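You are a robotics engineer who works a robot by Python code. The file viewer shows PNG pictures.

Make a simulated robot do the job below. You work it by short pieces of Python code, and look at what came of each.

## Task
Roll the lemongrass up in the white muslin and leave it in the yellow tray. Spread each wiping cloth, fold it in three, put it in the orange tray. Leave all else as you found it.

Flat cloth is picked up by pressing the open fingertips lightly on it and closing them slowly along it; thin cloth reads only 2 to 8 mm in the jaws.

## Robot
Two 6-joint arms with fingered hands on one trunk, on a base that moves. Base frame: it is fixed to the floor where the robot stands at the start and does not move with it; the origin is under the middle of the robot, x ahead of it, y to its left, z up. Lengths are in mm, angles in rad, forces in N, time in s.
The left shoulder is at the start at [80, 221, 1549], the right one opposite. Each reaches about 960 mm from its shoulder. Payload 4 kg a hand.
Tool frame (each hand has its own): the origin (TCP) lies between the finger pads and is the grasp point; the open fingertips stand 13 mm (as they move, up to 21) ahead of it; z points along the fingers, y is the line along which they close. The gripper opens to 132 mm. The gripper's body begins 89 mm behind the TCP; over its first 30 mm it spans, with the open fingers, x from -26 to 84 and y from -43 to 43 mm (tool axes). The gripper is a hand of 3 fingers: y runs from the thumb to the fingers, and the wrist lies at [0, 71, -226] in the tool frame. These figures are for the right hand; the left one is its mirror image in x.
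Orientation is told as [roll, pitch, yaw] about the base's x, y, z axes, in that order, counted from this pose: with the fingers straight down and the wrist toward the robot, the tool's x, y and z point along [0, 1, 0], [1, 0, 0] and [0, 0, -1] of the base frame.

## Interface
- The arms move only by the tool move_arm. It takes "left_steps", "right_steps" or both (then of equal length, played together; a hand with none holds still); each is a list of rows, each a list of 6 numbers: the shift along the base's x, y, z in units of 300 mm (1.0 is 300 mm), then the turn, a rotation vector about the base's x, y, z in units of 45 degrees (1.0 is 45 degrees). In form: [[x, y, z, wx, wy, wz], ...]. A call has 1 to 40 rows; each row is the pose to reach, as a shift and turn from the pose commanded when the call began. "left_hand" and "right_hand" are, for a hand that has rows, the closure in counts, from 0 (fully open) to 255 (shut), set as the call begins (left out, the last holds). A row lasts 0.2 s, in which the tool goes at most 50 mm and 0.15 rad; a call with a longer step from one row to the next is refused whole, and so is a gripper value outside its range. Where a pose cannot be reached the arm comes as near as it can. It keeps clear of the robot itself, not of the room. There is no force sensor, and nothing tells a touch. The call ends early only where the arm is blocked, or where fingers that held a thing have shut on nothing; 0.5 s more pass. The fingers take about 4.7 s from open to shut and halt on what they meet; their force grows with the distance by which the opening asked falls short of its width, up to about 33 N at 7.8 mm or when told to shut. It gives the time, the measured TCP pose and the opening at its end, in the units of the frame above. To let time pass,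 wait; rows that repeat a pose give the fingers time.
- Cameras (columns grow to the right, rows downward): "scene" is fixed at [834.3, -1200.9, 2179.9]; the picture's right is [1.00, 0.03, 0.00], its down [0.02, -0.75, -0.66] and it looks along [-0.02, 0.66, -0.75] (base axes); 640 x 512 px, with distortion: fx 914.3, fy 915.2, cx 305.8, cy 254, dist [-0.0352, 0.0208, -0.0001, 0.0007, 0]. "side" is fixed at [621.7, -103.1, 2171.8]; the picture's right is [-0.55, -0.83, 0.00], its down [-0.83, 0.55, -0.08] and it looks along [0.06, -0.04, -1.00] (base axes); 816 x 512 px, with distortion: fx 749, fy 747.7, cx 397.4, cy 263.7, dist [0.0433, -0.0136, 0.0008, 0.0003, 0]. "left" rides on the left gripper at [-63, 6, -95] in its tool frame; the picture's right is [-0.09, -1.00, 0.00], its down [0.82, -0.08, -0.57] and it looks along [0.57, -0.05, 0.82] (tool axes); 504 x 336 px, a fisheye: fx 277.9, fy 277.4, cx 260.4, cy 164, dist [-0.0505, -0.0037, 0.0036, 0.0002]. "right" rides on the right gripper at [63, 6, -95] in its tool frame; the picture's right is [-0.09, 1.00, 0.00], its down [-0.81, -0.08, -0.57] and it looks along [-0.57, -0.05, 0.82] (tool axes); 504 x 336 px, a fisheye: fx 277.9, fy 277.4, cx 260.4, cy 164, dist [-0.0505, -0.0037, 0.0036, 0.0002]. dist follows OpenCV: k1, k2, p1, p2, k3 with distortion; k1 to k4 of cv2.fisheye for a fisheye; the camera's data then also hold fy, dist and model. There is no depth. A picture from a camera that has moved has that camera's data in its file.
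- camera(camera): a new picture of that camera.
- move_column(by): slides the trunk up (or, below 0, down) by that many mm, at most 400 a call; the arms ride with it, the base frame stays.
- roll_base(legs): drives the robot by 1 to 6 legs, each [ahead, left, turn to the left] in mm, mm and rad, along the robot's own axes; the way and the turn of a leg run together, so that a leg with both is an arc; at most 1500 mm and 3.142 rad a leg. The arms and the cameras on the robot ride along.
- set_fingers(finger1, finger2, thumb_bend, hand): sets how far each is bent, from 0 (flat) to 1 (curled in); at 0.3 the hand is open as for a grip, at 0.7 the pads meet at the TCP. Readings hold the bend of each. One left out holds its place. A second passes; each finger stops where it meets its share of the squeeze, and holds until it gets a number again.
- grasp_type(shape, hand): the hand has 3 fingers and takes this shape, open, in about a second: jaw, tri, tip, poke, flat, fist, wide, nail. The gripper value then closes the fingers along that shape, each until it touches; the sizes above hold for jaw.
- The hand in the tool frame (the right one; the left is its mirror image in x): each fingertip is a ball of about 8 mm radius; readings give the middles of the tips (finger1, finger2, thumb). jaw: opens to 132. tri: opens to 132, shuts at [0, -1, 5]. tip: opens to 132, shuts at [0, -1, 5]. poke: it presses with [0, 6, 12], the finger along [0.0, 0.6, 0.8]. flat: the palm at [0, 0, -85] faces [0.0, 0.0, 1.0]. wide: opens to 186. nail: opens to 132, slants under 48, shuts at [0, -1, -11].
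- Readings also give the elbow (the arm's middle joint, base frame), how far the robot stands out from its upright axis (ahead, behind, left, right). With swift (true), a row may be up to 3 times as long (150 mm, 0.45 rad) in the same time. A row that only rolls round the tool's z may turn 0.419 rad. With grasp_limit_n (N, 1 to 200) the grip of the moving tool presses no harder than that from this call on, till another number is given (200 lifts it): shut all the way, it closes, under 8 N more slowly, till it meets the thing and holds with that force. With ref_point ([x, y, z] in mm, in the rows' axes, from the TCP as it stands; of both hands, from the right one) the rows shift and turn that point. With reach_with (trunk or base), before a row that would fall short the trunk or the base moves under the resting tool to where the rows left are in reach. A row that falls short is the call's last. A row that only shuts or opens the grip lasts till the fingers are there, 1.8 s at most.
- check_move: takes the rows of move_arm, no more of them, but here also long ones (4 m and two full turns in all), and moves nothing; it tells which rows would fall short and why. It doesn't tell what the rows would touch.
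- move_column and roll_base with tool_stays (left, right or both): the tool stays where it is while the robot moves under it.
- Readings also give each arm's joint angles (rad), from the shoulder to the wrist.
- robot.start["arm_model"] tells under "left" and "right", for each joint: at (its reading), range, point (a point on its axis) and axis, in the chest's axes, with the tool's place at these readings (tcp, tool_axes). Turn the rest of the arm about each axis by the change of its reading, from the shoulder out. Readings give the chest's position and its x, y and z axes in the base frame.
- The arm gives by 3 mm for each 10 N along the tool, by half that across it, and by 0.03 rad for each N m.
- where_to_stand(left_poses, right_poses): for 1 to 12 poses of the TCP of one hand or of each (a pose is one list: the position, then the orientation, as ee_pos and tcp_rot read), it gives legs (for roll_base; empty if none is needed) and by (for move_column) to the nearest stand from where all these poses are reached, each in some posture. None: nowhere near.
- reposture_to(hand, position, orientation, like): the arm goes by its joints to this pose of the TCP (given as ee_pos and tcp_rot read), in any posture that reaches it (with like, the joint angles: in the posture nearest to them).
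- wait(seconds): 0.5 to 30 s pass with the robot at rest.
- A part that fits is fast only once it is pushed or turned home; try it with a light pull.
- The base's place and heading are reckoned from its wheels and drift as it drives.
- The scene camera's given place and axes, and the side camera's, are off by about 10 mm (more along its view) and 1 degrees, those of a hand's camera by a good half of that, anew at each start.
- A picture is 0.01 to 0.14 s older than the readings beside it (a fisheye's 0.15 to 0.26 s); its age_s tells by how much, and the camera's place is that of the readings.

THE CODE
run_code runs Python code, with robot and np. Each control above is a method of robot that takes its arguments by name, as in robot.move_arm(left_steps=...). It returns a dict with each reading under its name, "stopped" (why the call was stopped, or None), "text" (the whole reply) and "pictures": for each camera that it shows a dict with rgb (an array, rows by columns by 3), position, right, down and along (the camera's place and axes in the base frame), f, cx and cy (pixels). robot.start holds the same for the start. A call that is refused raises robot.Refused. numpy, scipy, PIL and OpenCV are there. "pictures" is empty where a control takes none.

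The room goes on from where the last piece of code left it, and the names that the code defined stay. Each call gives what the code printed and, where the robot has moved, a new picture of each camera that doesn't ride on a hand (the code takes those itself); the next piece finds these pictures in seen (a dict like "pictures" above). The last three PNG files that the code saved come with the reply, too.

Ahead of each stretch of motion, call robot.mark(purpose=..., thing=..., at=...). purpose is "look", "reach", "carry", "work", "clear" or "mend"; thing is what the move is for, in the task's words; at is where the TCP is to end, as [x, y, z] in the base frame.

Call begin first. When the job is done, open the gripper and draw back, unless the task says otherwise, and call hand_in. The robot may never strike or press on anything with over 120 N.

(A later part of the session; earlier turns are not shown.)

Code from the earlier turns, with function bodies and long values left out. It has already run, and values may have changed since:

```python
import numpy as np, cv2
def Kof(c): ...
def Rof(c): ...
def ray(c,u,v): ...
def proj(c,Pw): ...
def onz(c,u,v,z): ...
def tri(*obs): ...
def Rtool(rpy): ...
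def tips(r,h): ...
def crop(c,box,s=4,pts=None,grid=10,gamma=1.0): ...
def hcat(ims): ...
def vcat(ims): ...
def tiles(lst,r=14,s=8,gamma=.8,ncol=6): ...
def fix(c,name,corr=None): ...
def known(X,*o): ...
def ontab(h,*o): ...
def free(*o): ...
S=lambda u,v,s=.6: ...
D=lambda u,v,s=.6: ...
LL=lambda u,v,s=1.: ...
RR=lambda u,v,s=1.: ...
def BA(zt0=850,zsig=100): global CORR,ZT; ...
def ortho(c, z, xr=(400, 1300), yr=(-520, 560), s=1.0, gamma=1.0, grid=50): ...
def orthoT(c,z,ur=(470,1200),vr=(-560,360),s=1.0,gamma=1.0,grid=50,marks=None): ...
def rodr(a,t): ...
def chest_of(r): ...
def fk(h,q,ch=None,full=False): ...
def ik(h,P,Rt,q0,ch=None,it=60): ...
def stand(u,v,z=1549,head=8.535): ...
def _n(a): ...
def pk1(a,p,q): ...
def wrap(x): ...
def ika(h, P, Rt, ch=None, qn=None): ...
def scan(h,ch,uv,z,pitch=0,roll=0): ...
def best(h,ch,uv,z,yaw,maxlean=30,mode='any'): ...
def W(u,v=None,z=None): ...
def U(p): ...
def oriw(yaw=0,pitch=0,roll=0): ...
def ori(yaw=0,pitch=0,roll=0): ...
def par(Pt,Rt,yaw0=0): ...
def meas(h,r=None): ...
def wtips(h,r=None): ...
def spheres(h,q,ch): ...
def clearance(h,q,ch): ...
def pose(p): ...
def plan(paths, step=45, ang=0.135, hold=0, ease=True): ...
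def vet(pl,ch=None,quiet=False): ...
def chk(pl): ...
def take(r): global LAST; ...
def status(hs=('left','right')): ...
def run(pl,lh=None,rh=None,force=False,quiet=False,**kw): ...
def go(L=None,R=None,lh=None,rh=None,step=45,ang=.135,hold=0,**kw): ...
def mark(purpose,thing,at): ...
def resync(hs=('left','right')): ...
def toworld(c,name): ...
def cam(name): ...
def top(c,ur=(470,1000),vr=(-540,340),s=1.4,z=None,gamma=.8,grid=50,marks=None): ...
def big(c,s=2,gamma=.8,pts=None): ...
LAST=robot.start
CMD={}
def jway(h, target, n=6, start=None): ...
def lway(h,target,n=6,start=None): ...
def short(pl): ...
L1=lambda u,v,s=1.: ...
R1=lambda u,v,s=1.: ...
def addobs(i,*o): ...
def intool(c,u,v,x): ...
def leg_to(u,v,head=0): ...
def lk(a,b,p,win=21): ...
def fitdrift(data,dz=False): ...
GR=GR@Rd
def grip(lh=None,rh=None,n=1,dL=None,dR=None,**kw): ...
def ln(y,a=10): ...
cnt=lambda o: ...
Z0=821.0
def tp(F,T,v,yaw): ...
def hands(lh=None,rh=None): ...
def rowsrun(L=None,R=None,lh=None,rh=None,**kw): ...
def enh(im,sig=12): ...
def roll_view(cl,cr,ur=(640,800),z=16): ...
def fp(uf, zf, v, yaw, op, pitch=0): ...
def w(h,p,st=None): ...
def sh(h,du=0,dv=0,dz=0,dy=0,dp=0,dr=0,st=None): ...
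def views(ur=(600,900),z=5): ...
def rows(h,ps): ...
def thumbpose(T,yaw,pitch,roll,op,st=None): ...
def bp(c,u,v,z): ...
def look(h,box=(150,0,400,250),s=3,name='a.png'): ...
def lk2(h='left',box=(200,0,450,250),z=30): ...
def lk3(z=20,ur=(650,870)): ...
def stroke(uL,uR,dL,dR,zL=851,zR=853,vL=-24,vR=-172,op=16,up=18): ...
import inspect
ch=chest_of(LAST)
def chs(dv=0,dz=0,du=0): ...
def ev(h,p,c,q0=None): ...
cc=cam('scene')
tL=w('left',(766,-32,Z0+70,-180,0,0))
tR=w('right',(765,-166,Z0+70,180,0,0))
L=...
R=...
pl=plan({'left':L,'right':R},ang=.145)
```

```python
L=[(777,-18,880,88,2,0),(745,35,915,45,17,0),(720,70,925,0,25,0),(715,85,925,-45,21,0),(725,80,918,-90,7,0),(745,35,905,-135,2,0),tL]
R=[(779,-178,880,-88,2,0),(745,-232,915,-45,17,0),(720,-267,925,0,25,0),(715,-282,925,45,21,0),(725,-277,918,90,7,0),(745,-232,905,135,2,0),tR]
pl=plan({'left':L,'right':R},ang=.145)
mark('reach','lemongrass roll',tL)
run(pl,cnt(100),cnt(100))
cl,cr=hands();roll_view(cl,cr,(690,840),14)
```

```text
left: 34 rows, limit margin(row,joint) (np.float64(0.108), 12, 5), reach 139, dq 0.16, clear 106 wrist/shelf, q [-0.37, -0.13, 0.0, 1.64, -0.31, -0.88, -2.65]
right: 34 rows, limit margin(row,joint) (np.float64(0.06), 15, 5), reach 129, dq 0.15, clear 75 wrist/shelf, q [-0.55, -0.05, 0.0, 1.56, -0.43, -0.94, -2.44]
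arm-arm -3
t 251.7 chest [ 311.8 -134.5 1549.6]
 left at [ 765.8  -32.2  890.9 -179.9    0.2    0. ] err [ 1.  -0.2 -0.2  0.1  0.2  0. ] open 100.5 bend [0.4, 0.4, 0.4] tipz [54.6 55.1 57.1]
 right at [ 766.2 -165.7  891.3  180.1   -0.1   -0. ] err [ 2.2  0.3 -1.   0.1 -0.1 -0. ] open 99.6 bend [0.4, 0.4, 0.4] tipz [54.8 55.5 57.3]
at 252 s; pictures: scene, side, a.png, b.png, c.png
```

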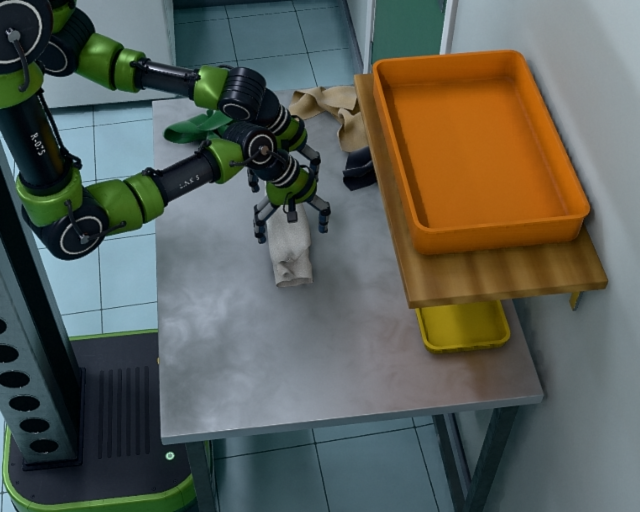

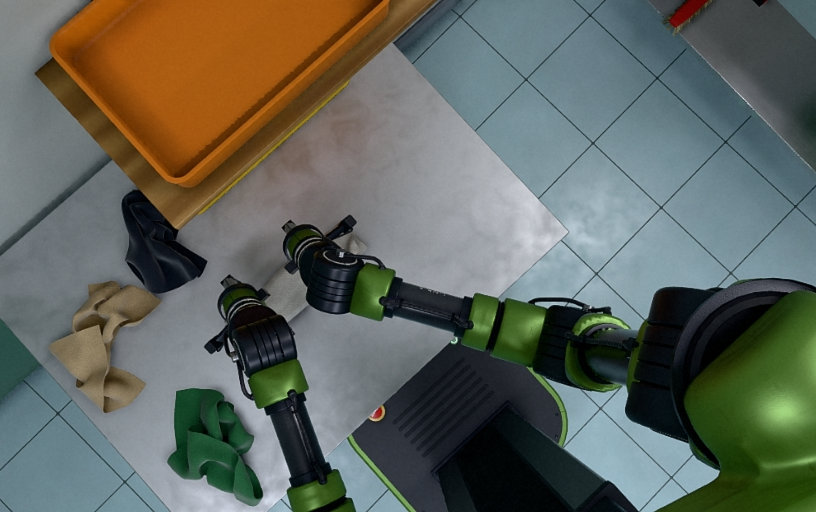

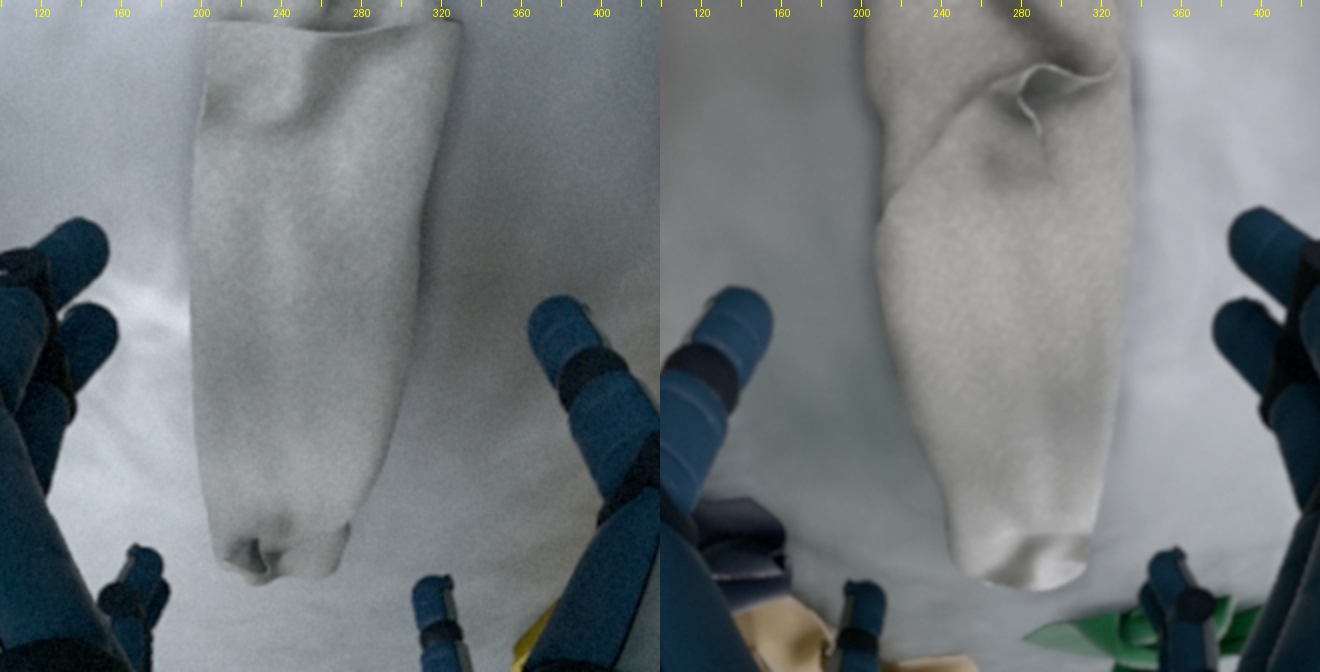

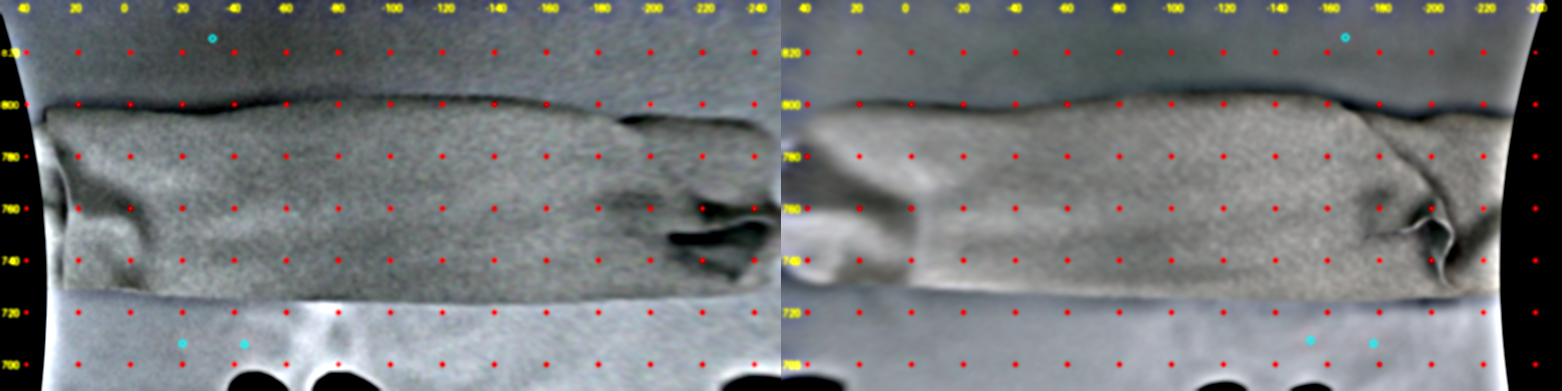

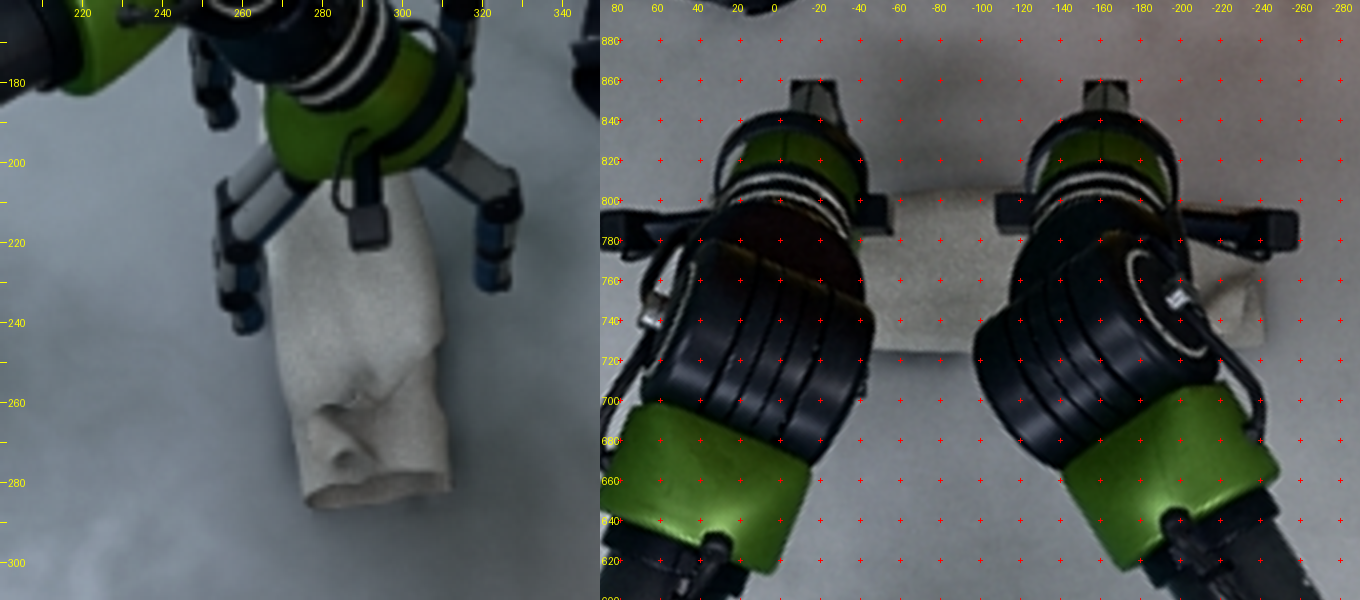

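```python
a=(761.5,-34,835.3,-180,0,0);b=(761,-164,836.5,180,0,0)
mark('reach','lemongrass roll',a)
go(L=[(762,-34,850,-180,0,0,25),a+(8,)],R=[(761.5,-164,851,180,0,0),b],lh=cnt(88),rh=cnt(88),quiet=True)
run({'left':np.array([a]*7),'right':np.array([b]*7)},cnt(44),cnt(44),grasp_limit_n=12)
print(wtips('left'),wtips('right'))
cl,cr=hands();roll_view(cl,cr,(690,840),18)
```

```text
left: 7 rows, limit margin(row,joint) (np.float64(0.44), 0, 6), reach 133, dq 0.00, clear 83 palm/table, q [-0.38, -0.1, 0.0, 1.45, -0.37, -0.72, -2.56]
right: 7 rows, limit margin(row,joint) (np.float64(0.673), 0, 6), reach 115, dq 0.00, clear 84 palm/table, q [-0.56, -0.01, 0.0, 1.36, -0.5, -0.79, -2.33]
arm-arm -4
t 256.7 chest [ 311.9 -134.4 1549.6]
 left at [ 762.3  -33.9  835.4 -179.9    0.1    0. ] err [0.8 0.1 0.1 0.1 0.1 0. ] open 33.4 bend [0.6, 0.6, 0.6] tipz [0.2 0.2 2. ]
 right at [ 762.3 -164.2  835.4  180.1   -0.1   -0. ] err [ 1.3 -0.2 -1.1  0.1 -0.1 -0. ] open 31.5 bend [0.6, 0.6, 0.61] tipz [0.7 0.6 1.6]
[[737.8 -22.  830.1]
 [736.8 -46.2 830. ]
 [786.8 -34.8 831.8]] [[ 738.2 -176.4  830.5]
 [ 738.4 -152.2  830.4]
 [ 786.1 -164.3  831.5]]
at 257 s; pictures: scene, side, a.png, b.png, c.png
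```

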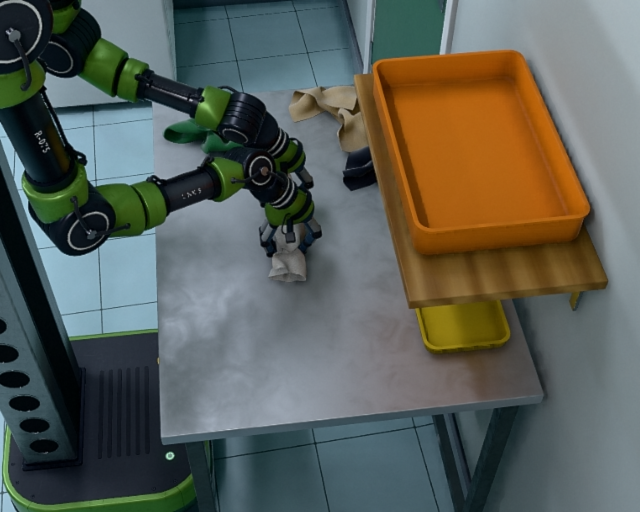

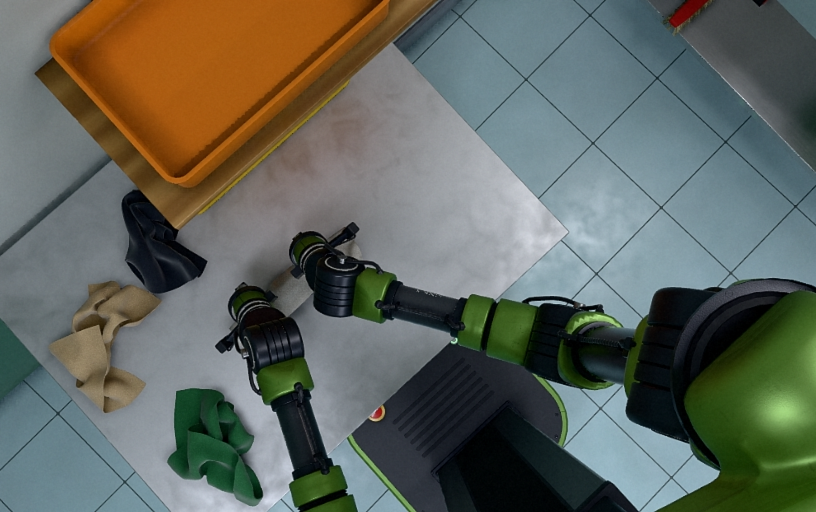

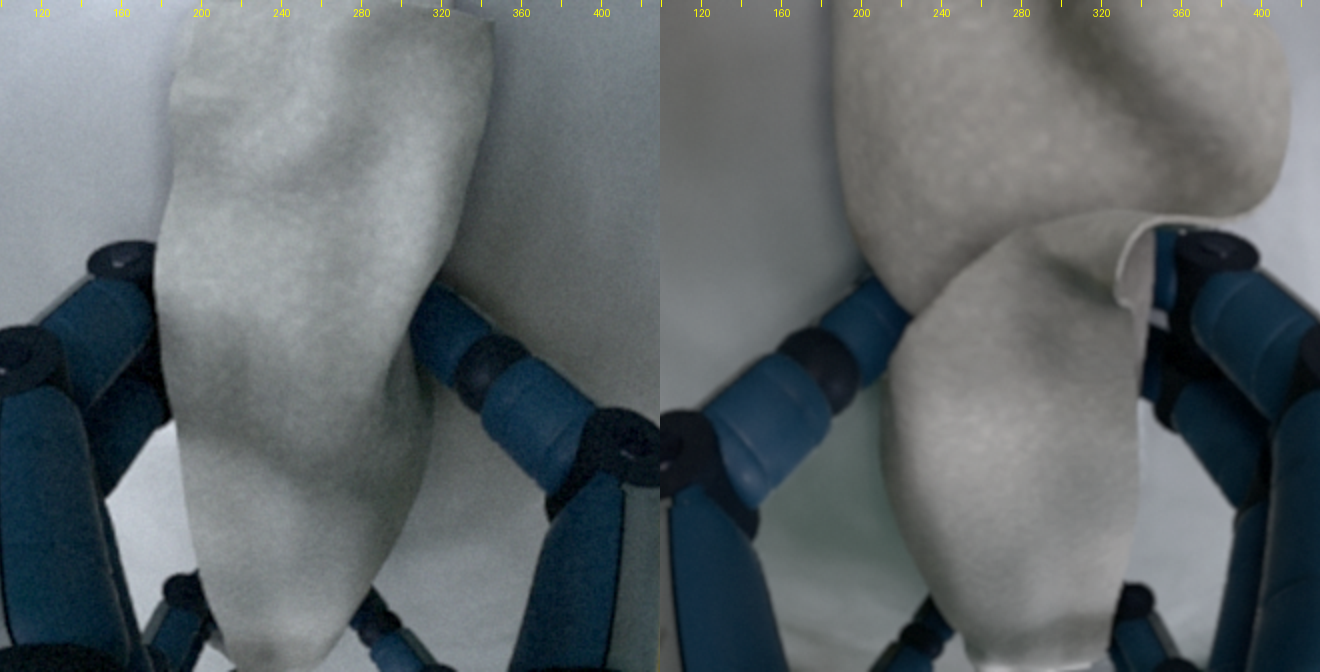

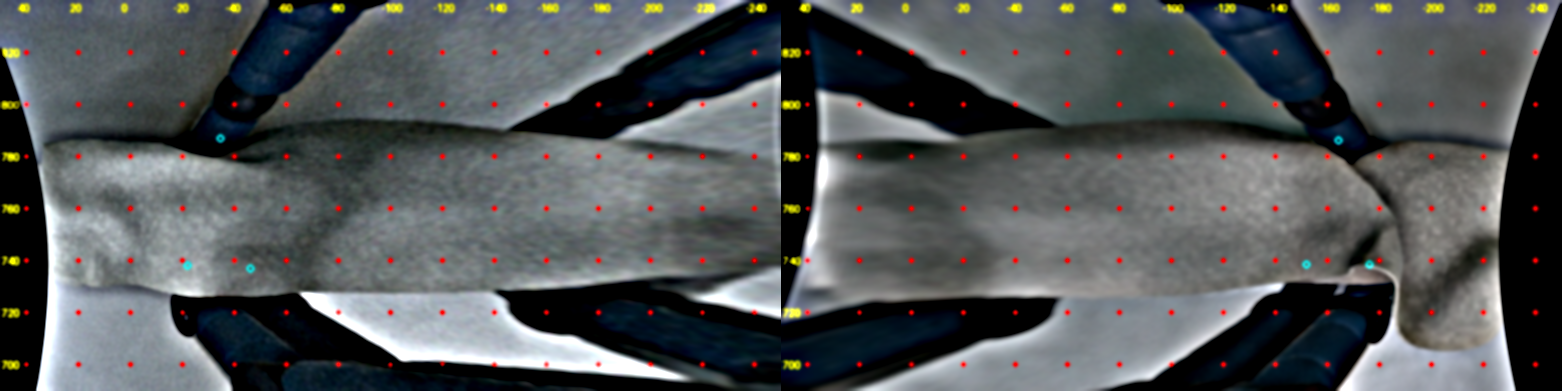

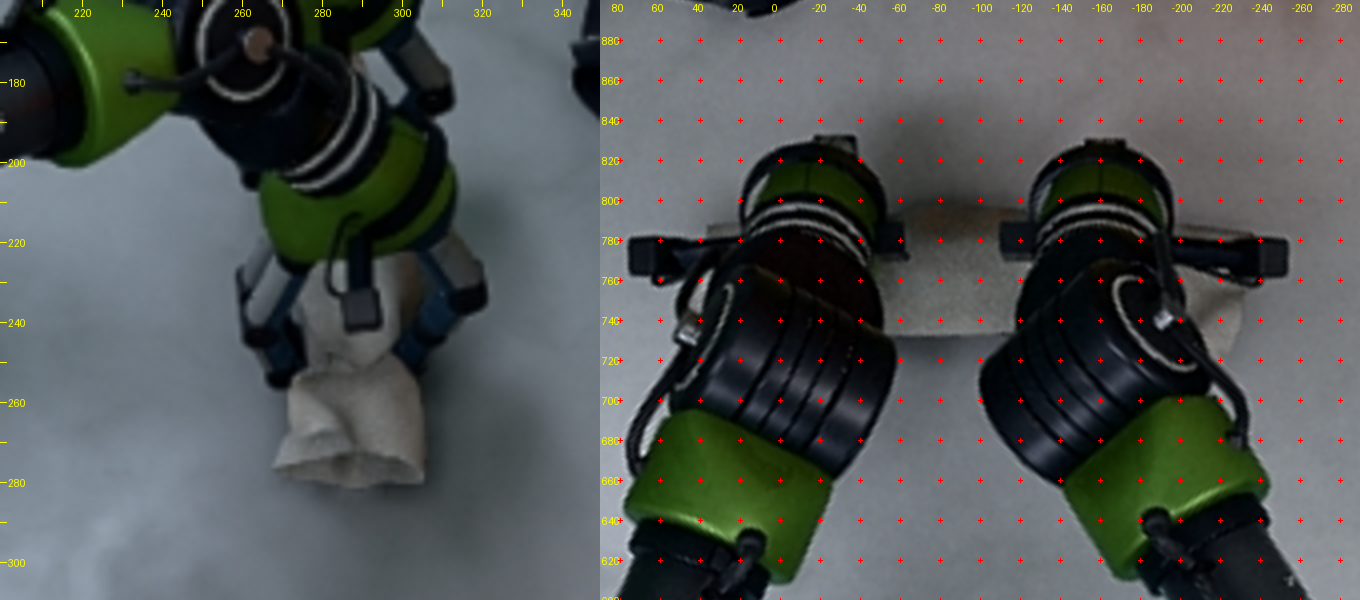

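```python
a=tuple(CMD['left']);b=tuple(CMD['right'])
run({'left':np.array([a]*6),'right':np.array([b]*6)},255,255,grasp_limit_n=12)
cl,cr=hands();hcat([crop(cl,(100,0,430,336),2,gamma=.9),crop(cr,(100,0,430,336),2,gamma=.9)]).save('c.png')
```

```text
left: 6 rows, limit margin(row,joint) (np.float64(0.44), 0, 6), reach 133, dq 0.00, clear 83 palm/table, q [-0.38, -0.1, 0.0, 1.45, -0.37, -0.72, -2.56]
right: 6 rows, limit margin(row,joint) (np.float64(0.673), 0, 6), reach 115, dq 0.00, clear 85 palm/table, q [-0.56, -0.01, 0.0, 1.36, -0.5, -0.79, -2.33]
arm-arm -4
t 258.7 chest [ 311.5 -134.5 1549.6]
 left at [ 762.3  -34.1  836.1 -179.9    0.2    0. ] err [ 0.8 -0.1  0.8  0.1  0.2  0. ] open 32.2 bend [0.61, 0.6, 0.61] tipz [0.9 1.7 3.2]
 right at [ 762.3 -164.1  835.5  180.1   -0.1   -0. ] err [ 1.3 -0.1 -1.   0.1 -0.1 -0. ] open 28.8 bend [0.61, 0.61, 0.62] tipz [1.2 1.  2.5]
at 259 s; pictures: scene, side, a.png, c.png
```

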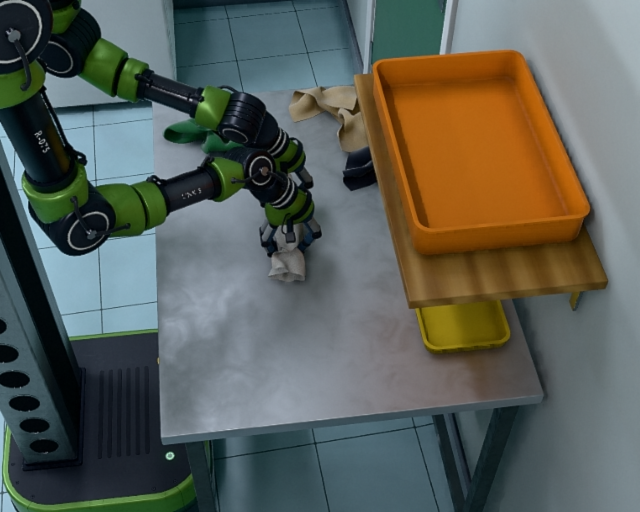

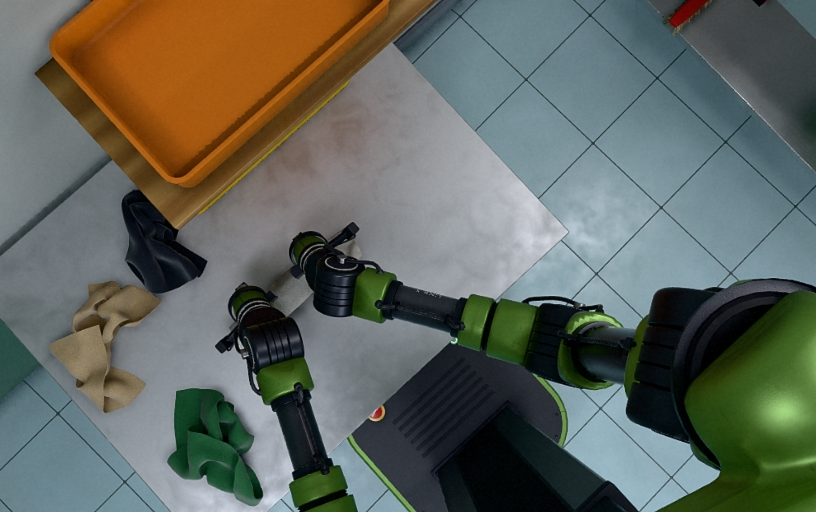

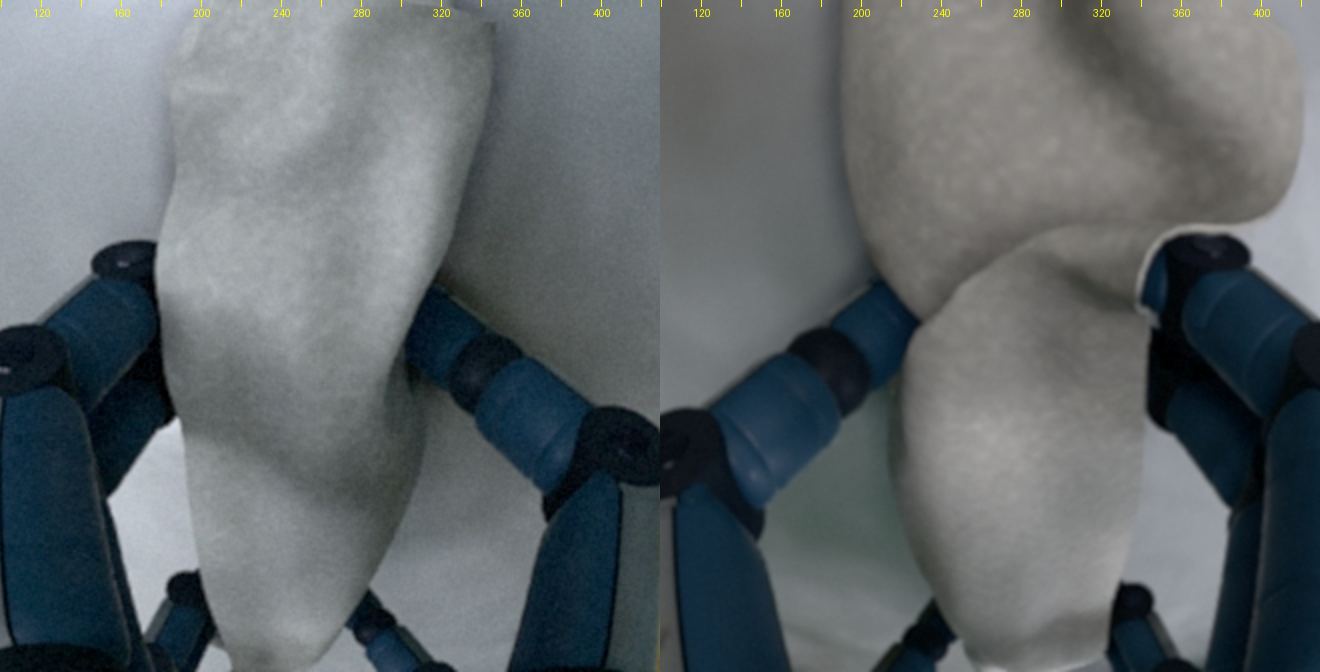

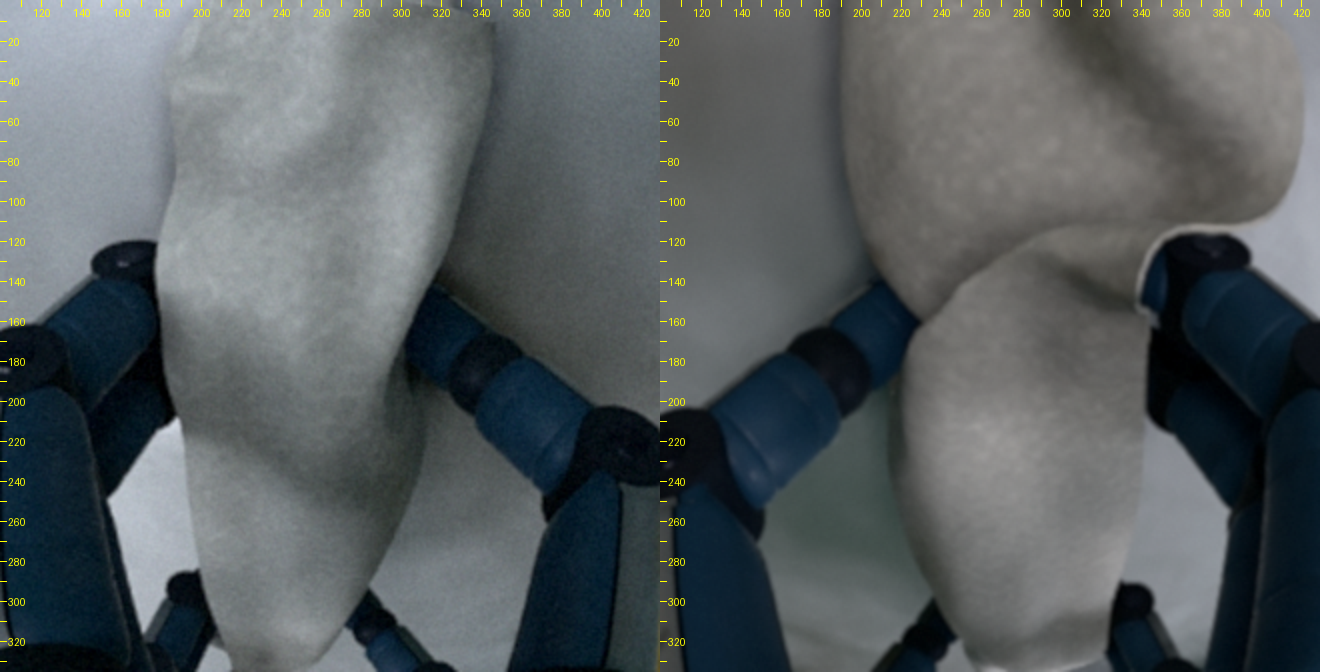

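```python
mark('carry','lemongrass roll',(1050,-240,850))
go(L=[sh('left',0,0,8,st=4),sh('left',0,0,30,dp=4,st=10)],R=[sh('right',0,0,8),sh('right',0,0,30,dp=4)],quiet=True);status()
cl,cr=hands();cc=cam('scene');crop(cc,(235,150,355,310),5,gamma=1.0).save('b.png')
```

```text
left at [ 762.3  -34.3  865.8 -179.9    4.    -0.1] err [ 0.8 -0.3  0.5  0.1  0.  -0.1] open 32.2 bend [0.61, 0.6, 0.61] tipz [29.  29.8 34.4]
 right at [ 762.6 -164.4  865.5  180.2    3.7    0.1] err [ 1.6 -0.4 -1.   0.2 -0.3  0.1] open 28.5 bend [0.61, 0.61, 0.62] tipz [29.6 29.5 34. ]
at 261 s; pictures: scene, side, a.png, b.png
```

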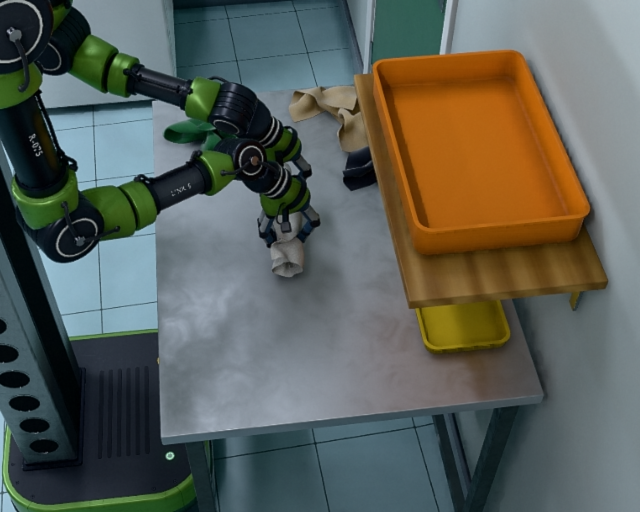

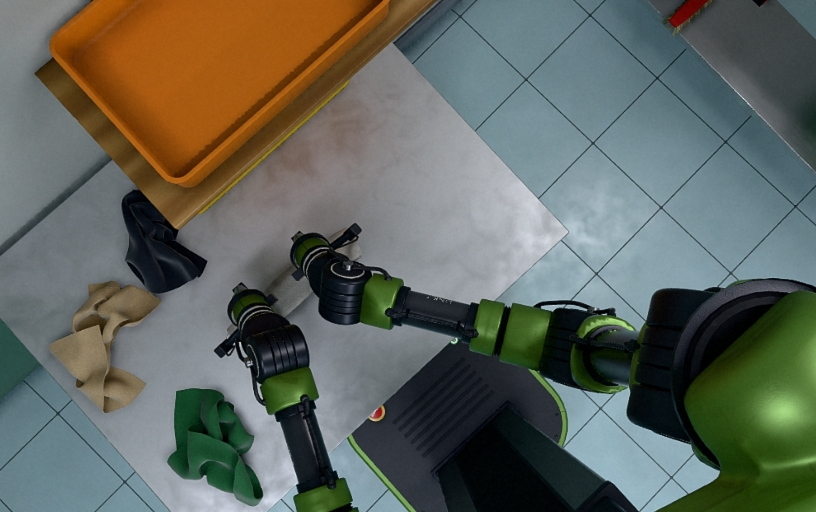

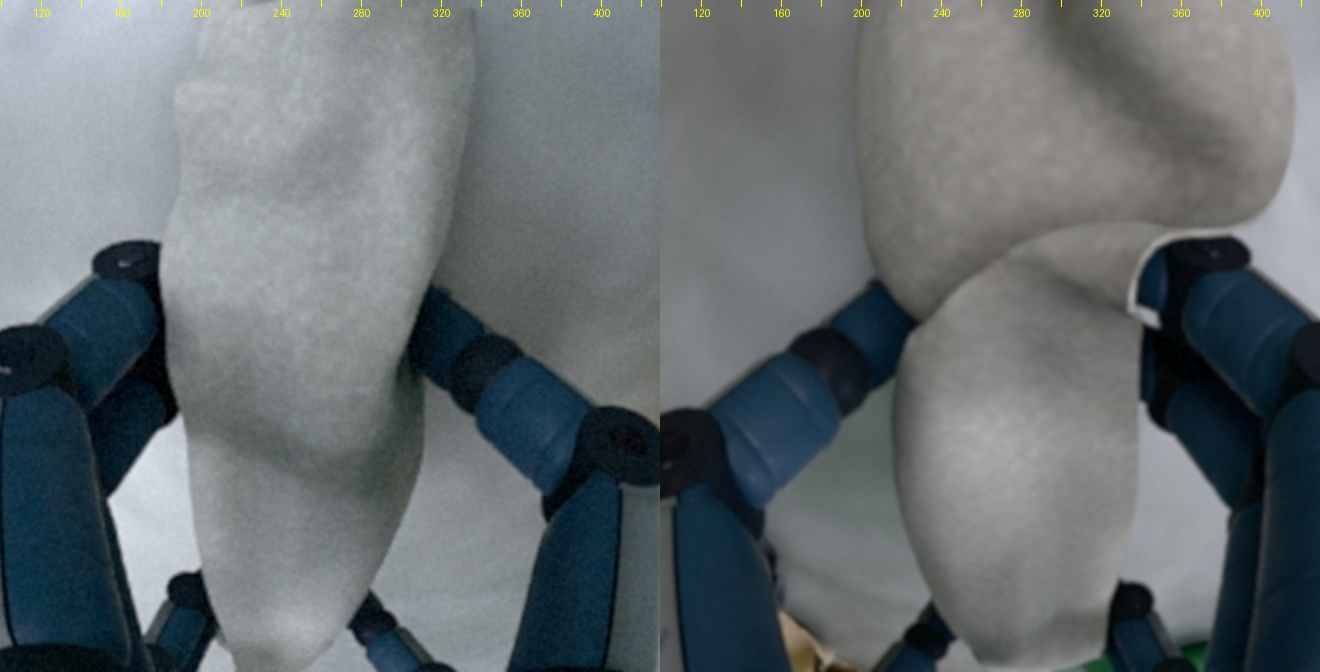

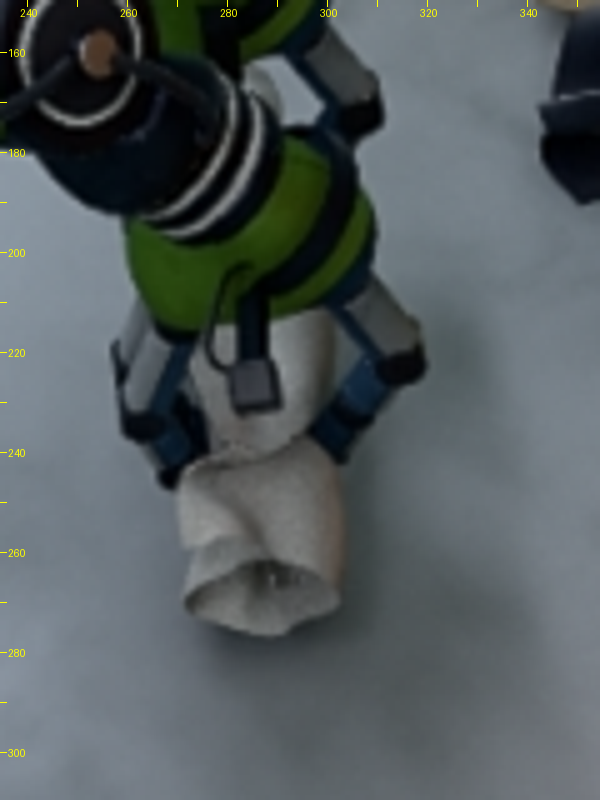

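```python
print(LAST['text'][:1800])
cc=cam('scene');cs=cam('side')
crop(cc,(0,300,320,512),4,gamma=.6).save('a.png')
print('table leg',[np.round(onz(cc,x,y,z)) for x,y,z in((190,447,790),(205,447,790))])
for z in(150,200,250,300): print(z,[np.round(onz(cs,x,y,z)) for x,y in((480,316),(565,420),(350,437))],[np.round(onz(cc,x,y,z)) for x,y in((190,490),(100,505),(150,332))])
```

```text
t: 260.7
left_ee_pos: [753.5, 82.2, 865.8]
left_tcp_rot: [0.002, 0.07, -2.991]
left_opening: 32.2
left_shape: tip
left_bend: [0.61, 0.6, 0.61]
left_fingertips: [[-11.7, 23.6, 5.3], [11.6, 24.1, 4.5], [-0.2, -22.9, 3.1]]
left_joint angles: [-0.396, -0.164, 0.0, 1.59, -0.412, -0.742, -2.534]
left_elbow: [344.0, 152.0, 1174.0]
right_ee_pos: [773.0, -46.4, 865.5]
right_tcp_rot: [-0.002, 0.065, -2.99]
right_opening: 28.5
right_shape: tip
right_bend: [0.61, 0.61, 0.62]
right_fingertips: [[12.6, 22.7, 4.5], [-11.3, 22.7, 4.7], [-0.3, -22.0, 3.1]]
right_joint angles: [-0.59, -0.07, 0.0, 1.497, -0.543, -0.829, -2.309]
right_elbow: [440.0, -283.0, 1173.0]
left joints allow a turn about the tool's z of: [0.175, -0.698]
right joints allow a turn about the tool's z of: [0.698, -0.349]
trunk travel left (down, up): [-802.0, 38.0]
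robot x, y, heading: [319.4, -85.0, 0.146]
stands out: [520.0, 290.0, 320.0, 320.0]
chest position: [322.6, -83.5, 1549.6]
chest axes: [[0.9894, 0.1451, -0.0014], [-0.1451, 0.9894, -0.0001], [0.0014, 0.0003, 1.0]]
table leg [array([ 549., -540.,  790.]), array([ 574., -543.,  790.])]
150 [array([ 452., -365.,  150.]), array([  98., -342.,  150.]), array([451., 109., 150.])] [array([ 497., -302.,  150.]), array([ 284., -314.,  150.]), array([412., 172., 150.])]
200 [array([ 455., -360.,  200.]), array([ 110., -338.,  200.]), array([455., 102., 200.])] [array([ 501., -327.,  200.]), array([ 293., -339.,  200.]), array([417., 136., 200.])]
250 [array([ 459., -356.,  250.]), array([ 123., -335.,  250.]), array([458.,  95., 250.])] [array([ 505., -352.,  250.]), array([ 302., -363.,  250.]), array([423.,  99., 250.])]
300 [array([ 463., -352.,  300.]), array([ 135., -331.,  300.]), array([462.,  87., 300.])] [array([ 509., -377.,  300.]), array([ 311., -388.,  300.]), array([429.,  63., 300.])]
at 262 s; pictures: a.png
```

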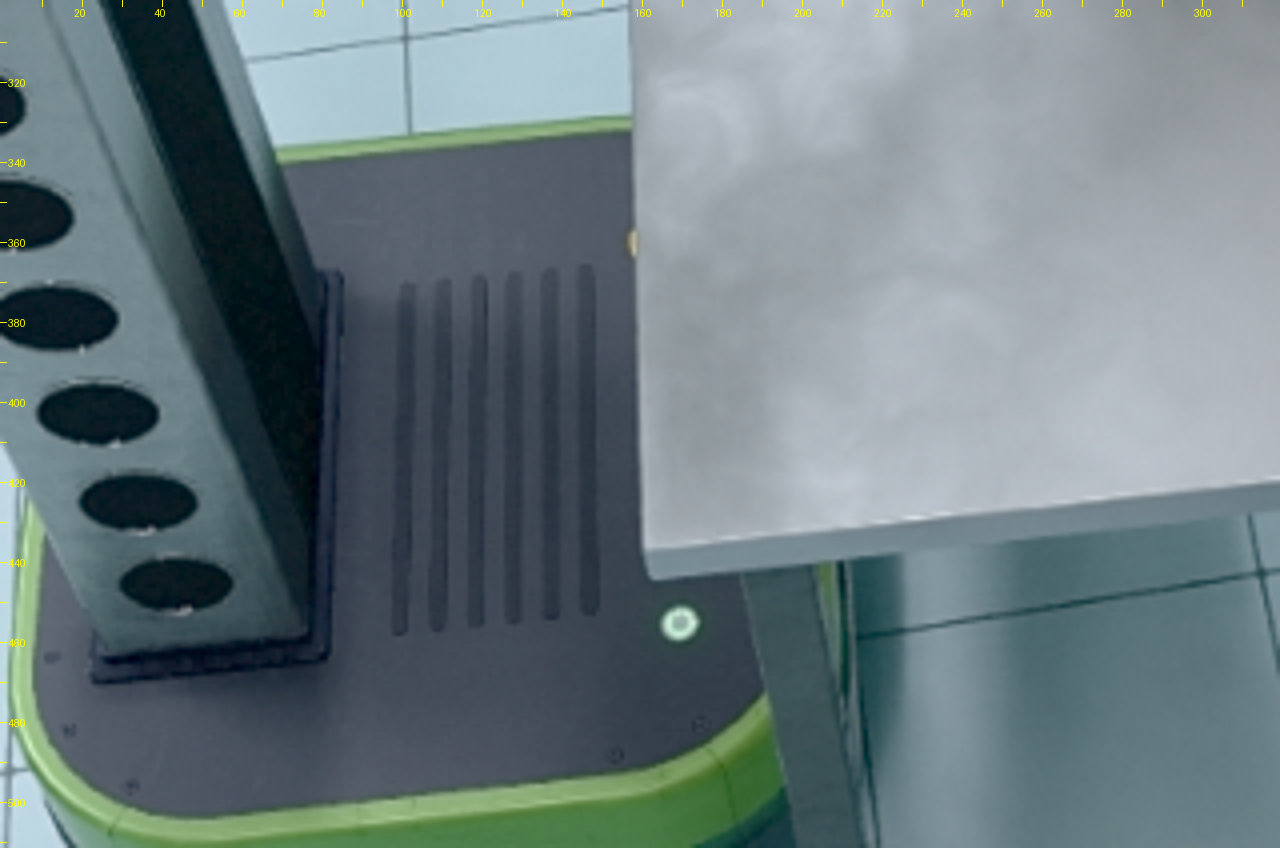

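```python
print([np.round(onz(cc,x,y,250)) for x,y in((207,445),(192,478),(178,490),(160,496))])
for dv in(0,-50):
  for dz in(-120,-170,-220):
    print('dv',dv,'dz',dz)
    for h,y,v1 in(('left',-180,-178),('right',180,-308)):
        print('  ',h,end=' ')
        for p in(20,27,34):
            r=ev(h,(1045,v1,848,y,p,0),chs(dv,dz),np.array(LAST[h+'_joint angles']));r2=ev(h,(1030,v1,880,y,p+4,0),chs(dv,dz))
            print(p,r[1:4],round(r[0][6],2),r2[3],end='; ')
        print()
```

```text
[array([ 550., -243.,  250.]), array([ 511., -323.,  250.]), array([ 478., -348.,  250.]), array([ 437., -358.,  250.])]
dv 0 dz -120
   left 20 (0.65, 20, 35) -2.05 14; 27 (0.71, 25, 51) -1.8 36; 34 (0.71, 26, 72) -1.49 62; 
   right 20 (0.07, 70, 50) -2.94 29; 27 (0.17, 75, 66) -2.83 52; 34 (0.49, 76, 76) -2.52 73; 
dv 0 dz -170
   left 20 (0.71, 47, 38) -2.3 17; 27 (0.88, 54, 53) -2.12 38; 34 (0.97, 56, 74) -1.88 64; 
   right 20 (0.02, 99, 51) -2.98 30; 27 (0.07, 106, 69) -2.93 54; 34 (0.19, 108, 76) -2.82 79; 
dv 0 dz -220
   left 20 (0.56, 71, 40) -2.44 19; 27 (0.69, 80, 56) -2.31 41; 34 (0.87, 83, 76) -2.13 66; 
   right 20 (-0.01, 125, 51) -3.01 31; 27 (0.02, 134, 70) -2.98 55; 34 (0.08, 138, 76) -2.92 80; 
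dv -50 dz -120
   left 20 (0.74, 38, 37) -2.26 17; 27 (0.87, 43, 52) -2.01 37; 34 (0.87, 43, 73) -1.66 63; 
   right 20 (0.28, 64, 45) -2.72 25; 27 (0.46, 70, 60) -2.54 46; 34 (0.89, 70, 76) -2.12 67; 
dv -50 dz -170
   left 20 (0.55, 65, 40) -2.45 19; 27 (0.71, 72, 56) -2.29 41; 34 (0.97, 74, 75) -2.03 65; 
   right 20 (0.18, 93, 47) -2.82 27; 27 (0.28, 100, 64) -2.72 49; 34 (0.49, 102, 76) -2.52 73; 
dv -50 dz -220
   left 20 (0.43, 90, 42) -2.57 21; 27 (0.55, 99, 59) -2.45 43; 34 (0.72, 102, 76) -2.28 68; 
   right 20 (0.13, 119, 49) -2.88 28; 27 (0.19, 128, 66) -2.81 51; 34 (0.31, 132, 76) -2.7 76;
at 262 s; pictures: none, as the robot has not moved
```

```python
def intool(c,h,px,py,x):
    P=U(np.array(LAST[h+'_ee_pos']));R=GR.T@Rtool(LAST[h+'_tcp_rot'])
    a=np.array(onz(c,px,py,c['position'][2]-100));o=(c['position']-P)@R;d=(a-c['position'])@R
    return np.round(o+d*(x-o[0])/d[0])
crop(cr,(0,60,504,336),3,gamma=.6,grid=20).save('a.png')
for p in((210,158),(186,178),(103,228)): print('thumb',intool(cr,'right',*p,0))
for p in((373,128),(437,177)): print('finger cap',intool(cr,'right',*p,22))
print([np.round(onz(cc,x,y,z)) for x,y,z in((440,349,843),(440,352.5,822),(440,349,838),(440,346,843))])
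big(cl,2).save('b.png')
```

```text
thumb [ -0. -24.   4.]
thumb [  0. -32.  -9.]
thumb [  0. -60. -37.]
finger cap [ 22.  36. -18.]
finger cap [ 22.  46. -45.]
[array([ 996., -434.,  843.]), array([1000., -427.,  822.]), array([ 997., -430.,  838.]), array([ 998., -427.,  843.])]
at 262 s; pictures: a.png, b.png
```

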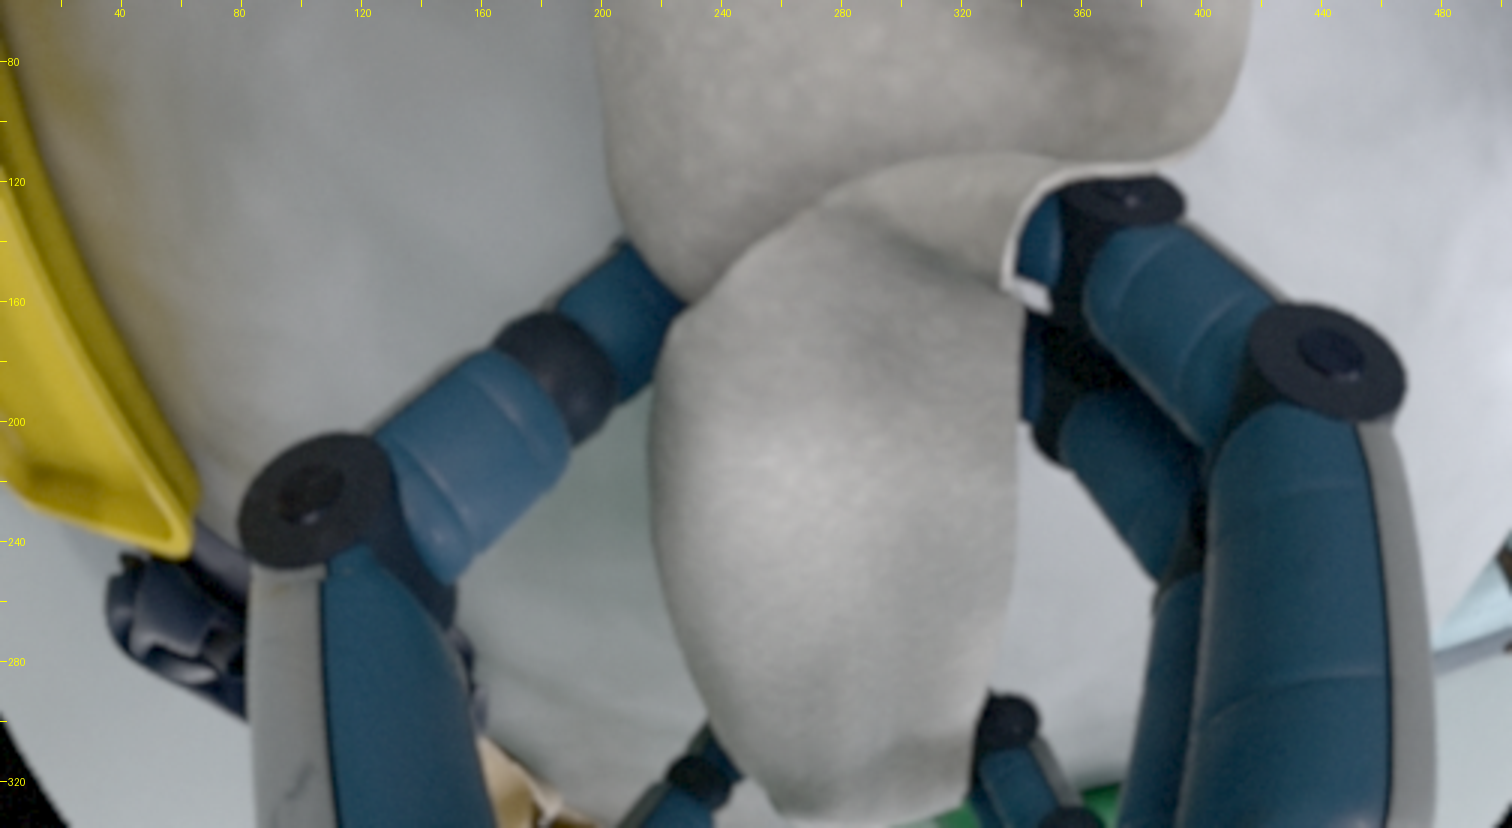

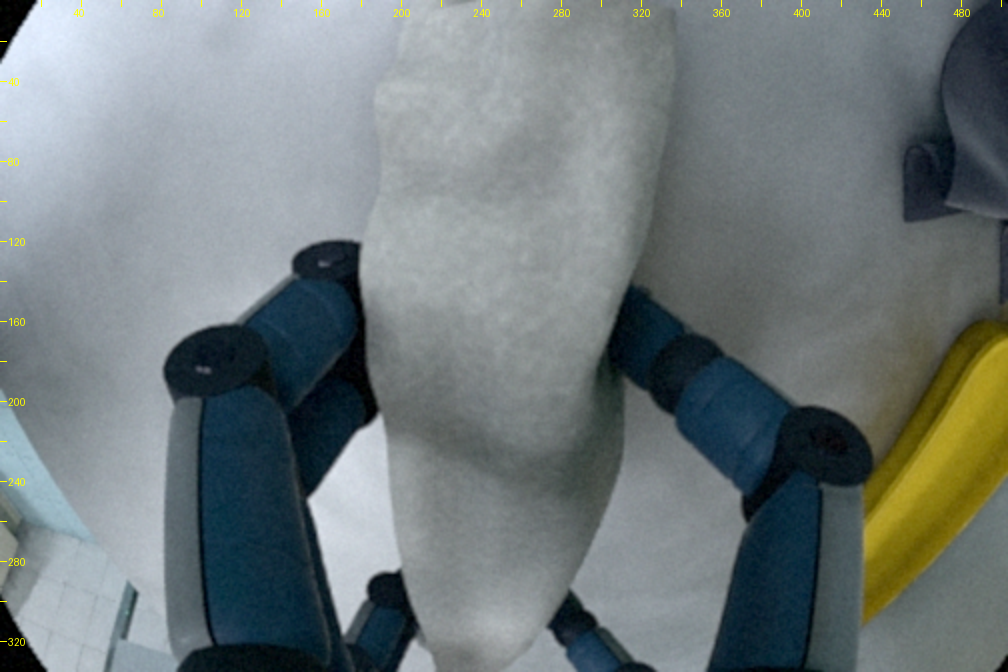

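```python
print([np.round(onz(cr,x,y,844)) for x,y in((61,244),(5,222),(0,118))],[np.round(onz(cl,x,y,844)) for x,y in((495,168),(433,280))],[np.round(onz(cl,x,y,822)) for x,y in((487,162),(437,232))])
mark('carry','lemongrass roll',(1052,-235,852))
r=take(robot.move_column(by=-140,tool_stays='both'));print(r['stopped'],r['t'],U(r['chest position']));status()
```

```text
[array([992., -47., 844.]), array([1125.,  -60.,  844.]), array([ 974., -198.,  844.])] [array([975., -49., 844.]), array([1013., -232.,  844.])] [array([992., -57., 822.]), array([ 975., -154.,  822.])]
None 264.6 [ 311.5 -134.5 1410. ]
 left at [ 761.9  -33.9  865.7 -179.9    3.9   -0.1] err [ 0.4  0.1  0.4  0.1 -0.1 -0.1] open 32.0 bend [0.61, 0.6, 0.61] tipz [28.9 29.7 34.3]
 right at [ 762.3 -164.   865.4  180.2    3.7    0.1] err [ 1.3  0.  -1.1  0.2 -0.3  0.1] open 28.5 bend [0.61, 0.61, 0.62] tipz [29.5 29.4 33.9]
at 265 s; pictures: scene, side
```

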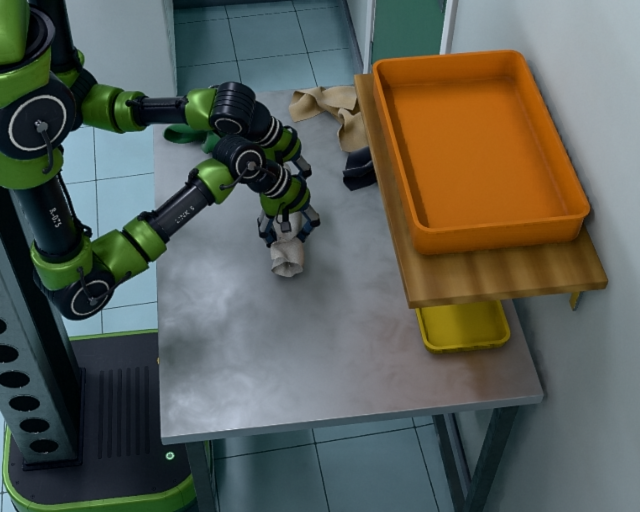

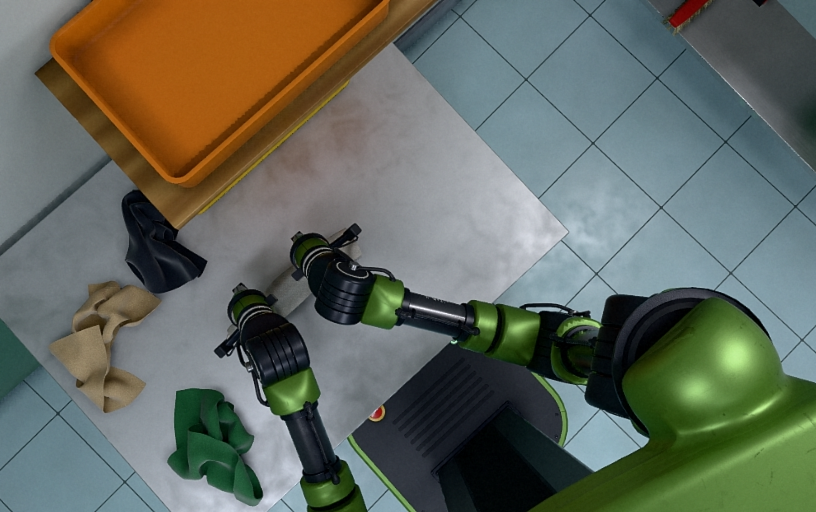

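```python
def both(ws):
    d=CMD['right'][:3]-CMD['left'][:3]
    L=[(u,v,z,-180,p,0)+tuple(s) for u,v,z,p,*s in ws];R=[(u+d[0],v+d[1],z+d[2],180,p,0) for u,v,z,p,*s in ws]
    return {'left':L,'right':R}
pl=plan(both([(850,-140,890,20),(950,-170,895,32),(1050,-172,890,32)]),step=26,ang=.1)
ok=vet(pl)
if ok and not short(pl):
    run(pl,quiet=True);status()
    cl=cam('left');cr=cam('right');hcat([big(cl,2),big(cr,2)]).resize((1600,533)).save('a.png')
    vcat([top(cl,(940,1160),(-460,-20),2.2,Z0+23,.8,20),top(cr,(940,1160),(-460,-20),2.2,Z0+23,.8,20)]).save('b.png')
```

```text
left: 14 rows, limit margin(row,joint) (np.float64(0.359), 0, 6), reach 61, dq 0.12, clear 26 wrist/shelf, q [-0.49, 0.49, 0.0, 1.04, -1.03, -0.55, -2.03]
right: 14 rows, limit margin(row,joint) (np.float64(0.141), 12, 6), reach 112, dq 0.10, clear 40 wrist/shelf, q [-0.11, 0.29, 0.0, 1.34, -0.27, -0.39, -2.85]
arm-arm -9
 left at [1050.3 -172.3  889.9 -179.8   31.9    0.2] err [ 0.3 -0.3 -0.1  0.2 -0.1  0.2] open 11.3 bend [0.68, 0.68, 0.67] tipz [50.5 50.1 63.5]
 right at [1050.6 -302.7  890.1  179.9   31.7   -0.1] err [ 1.1 -0.7 -1.1 -0.1 -0.3 -0.1] open 7.1 bend [0.7, 0.7, 0.76] tipz [52.7 51.9 62.3]
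at 268 s; pictures: scene, side, a.png, b.png
```

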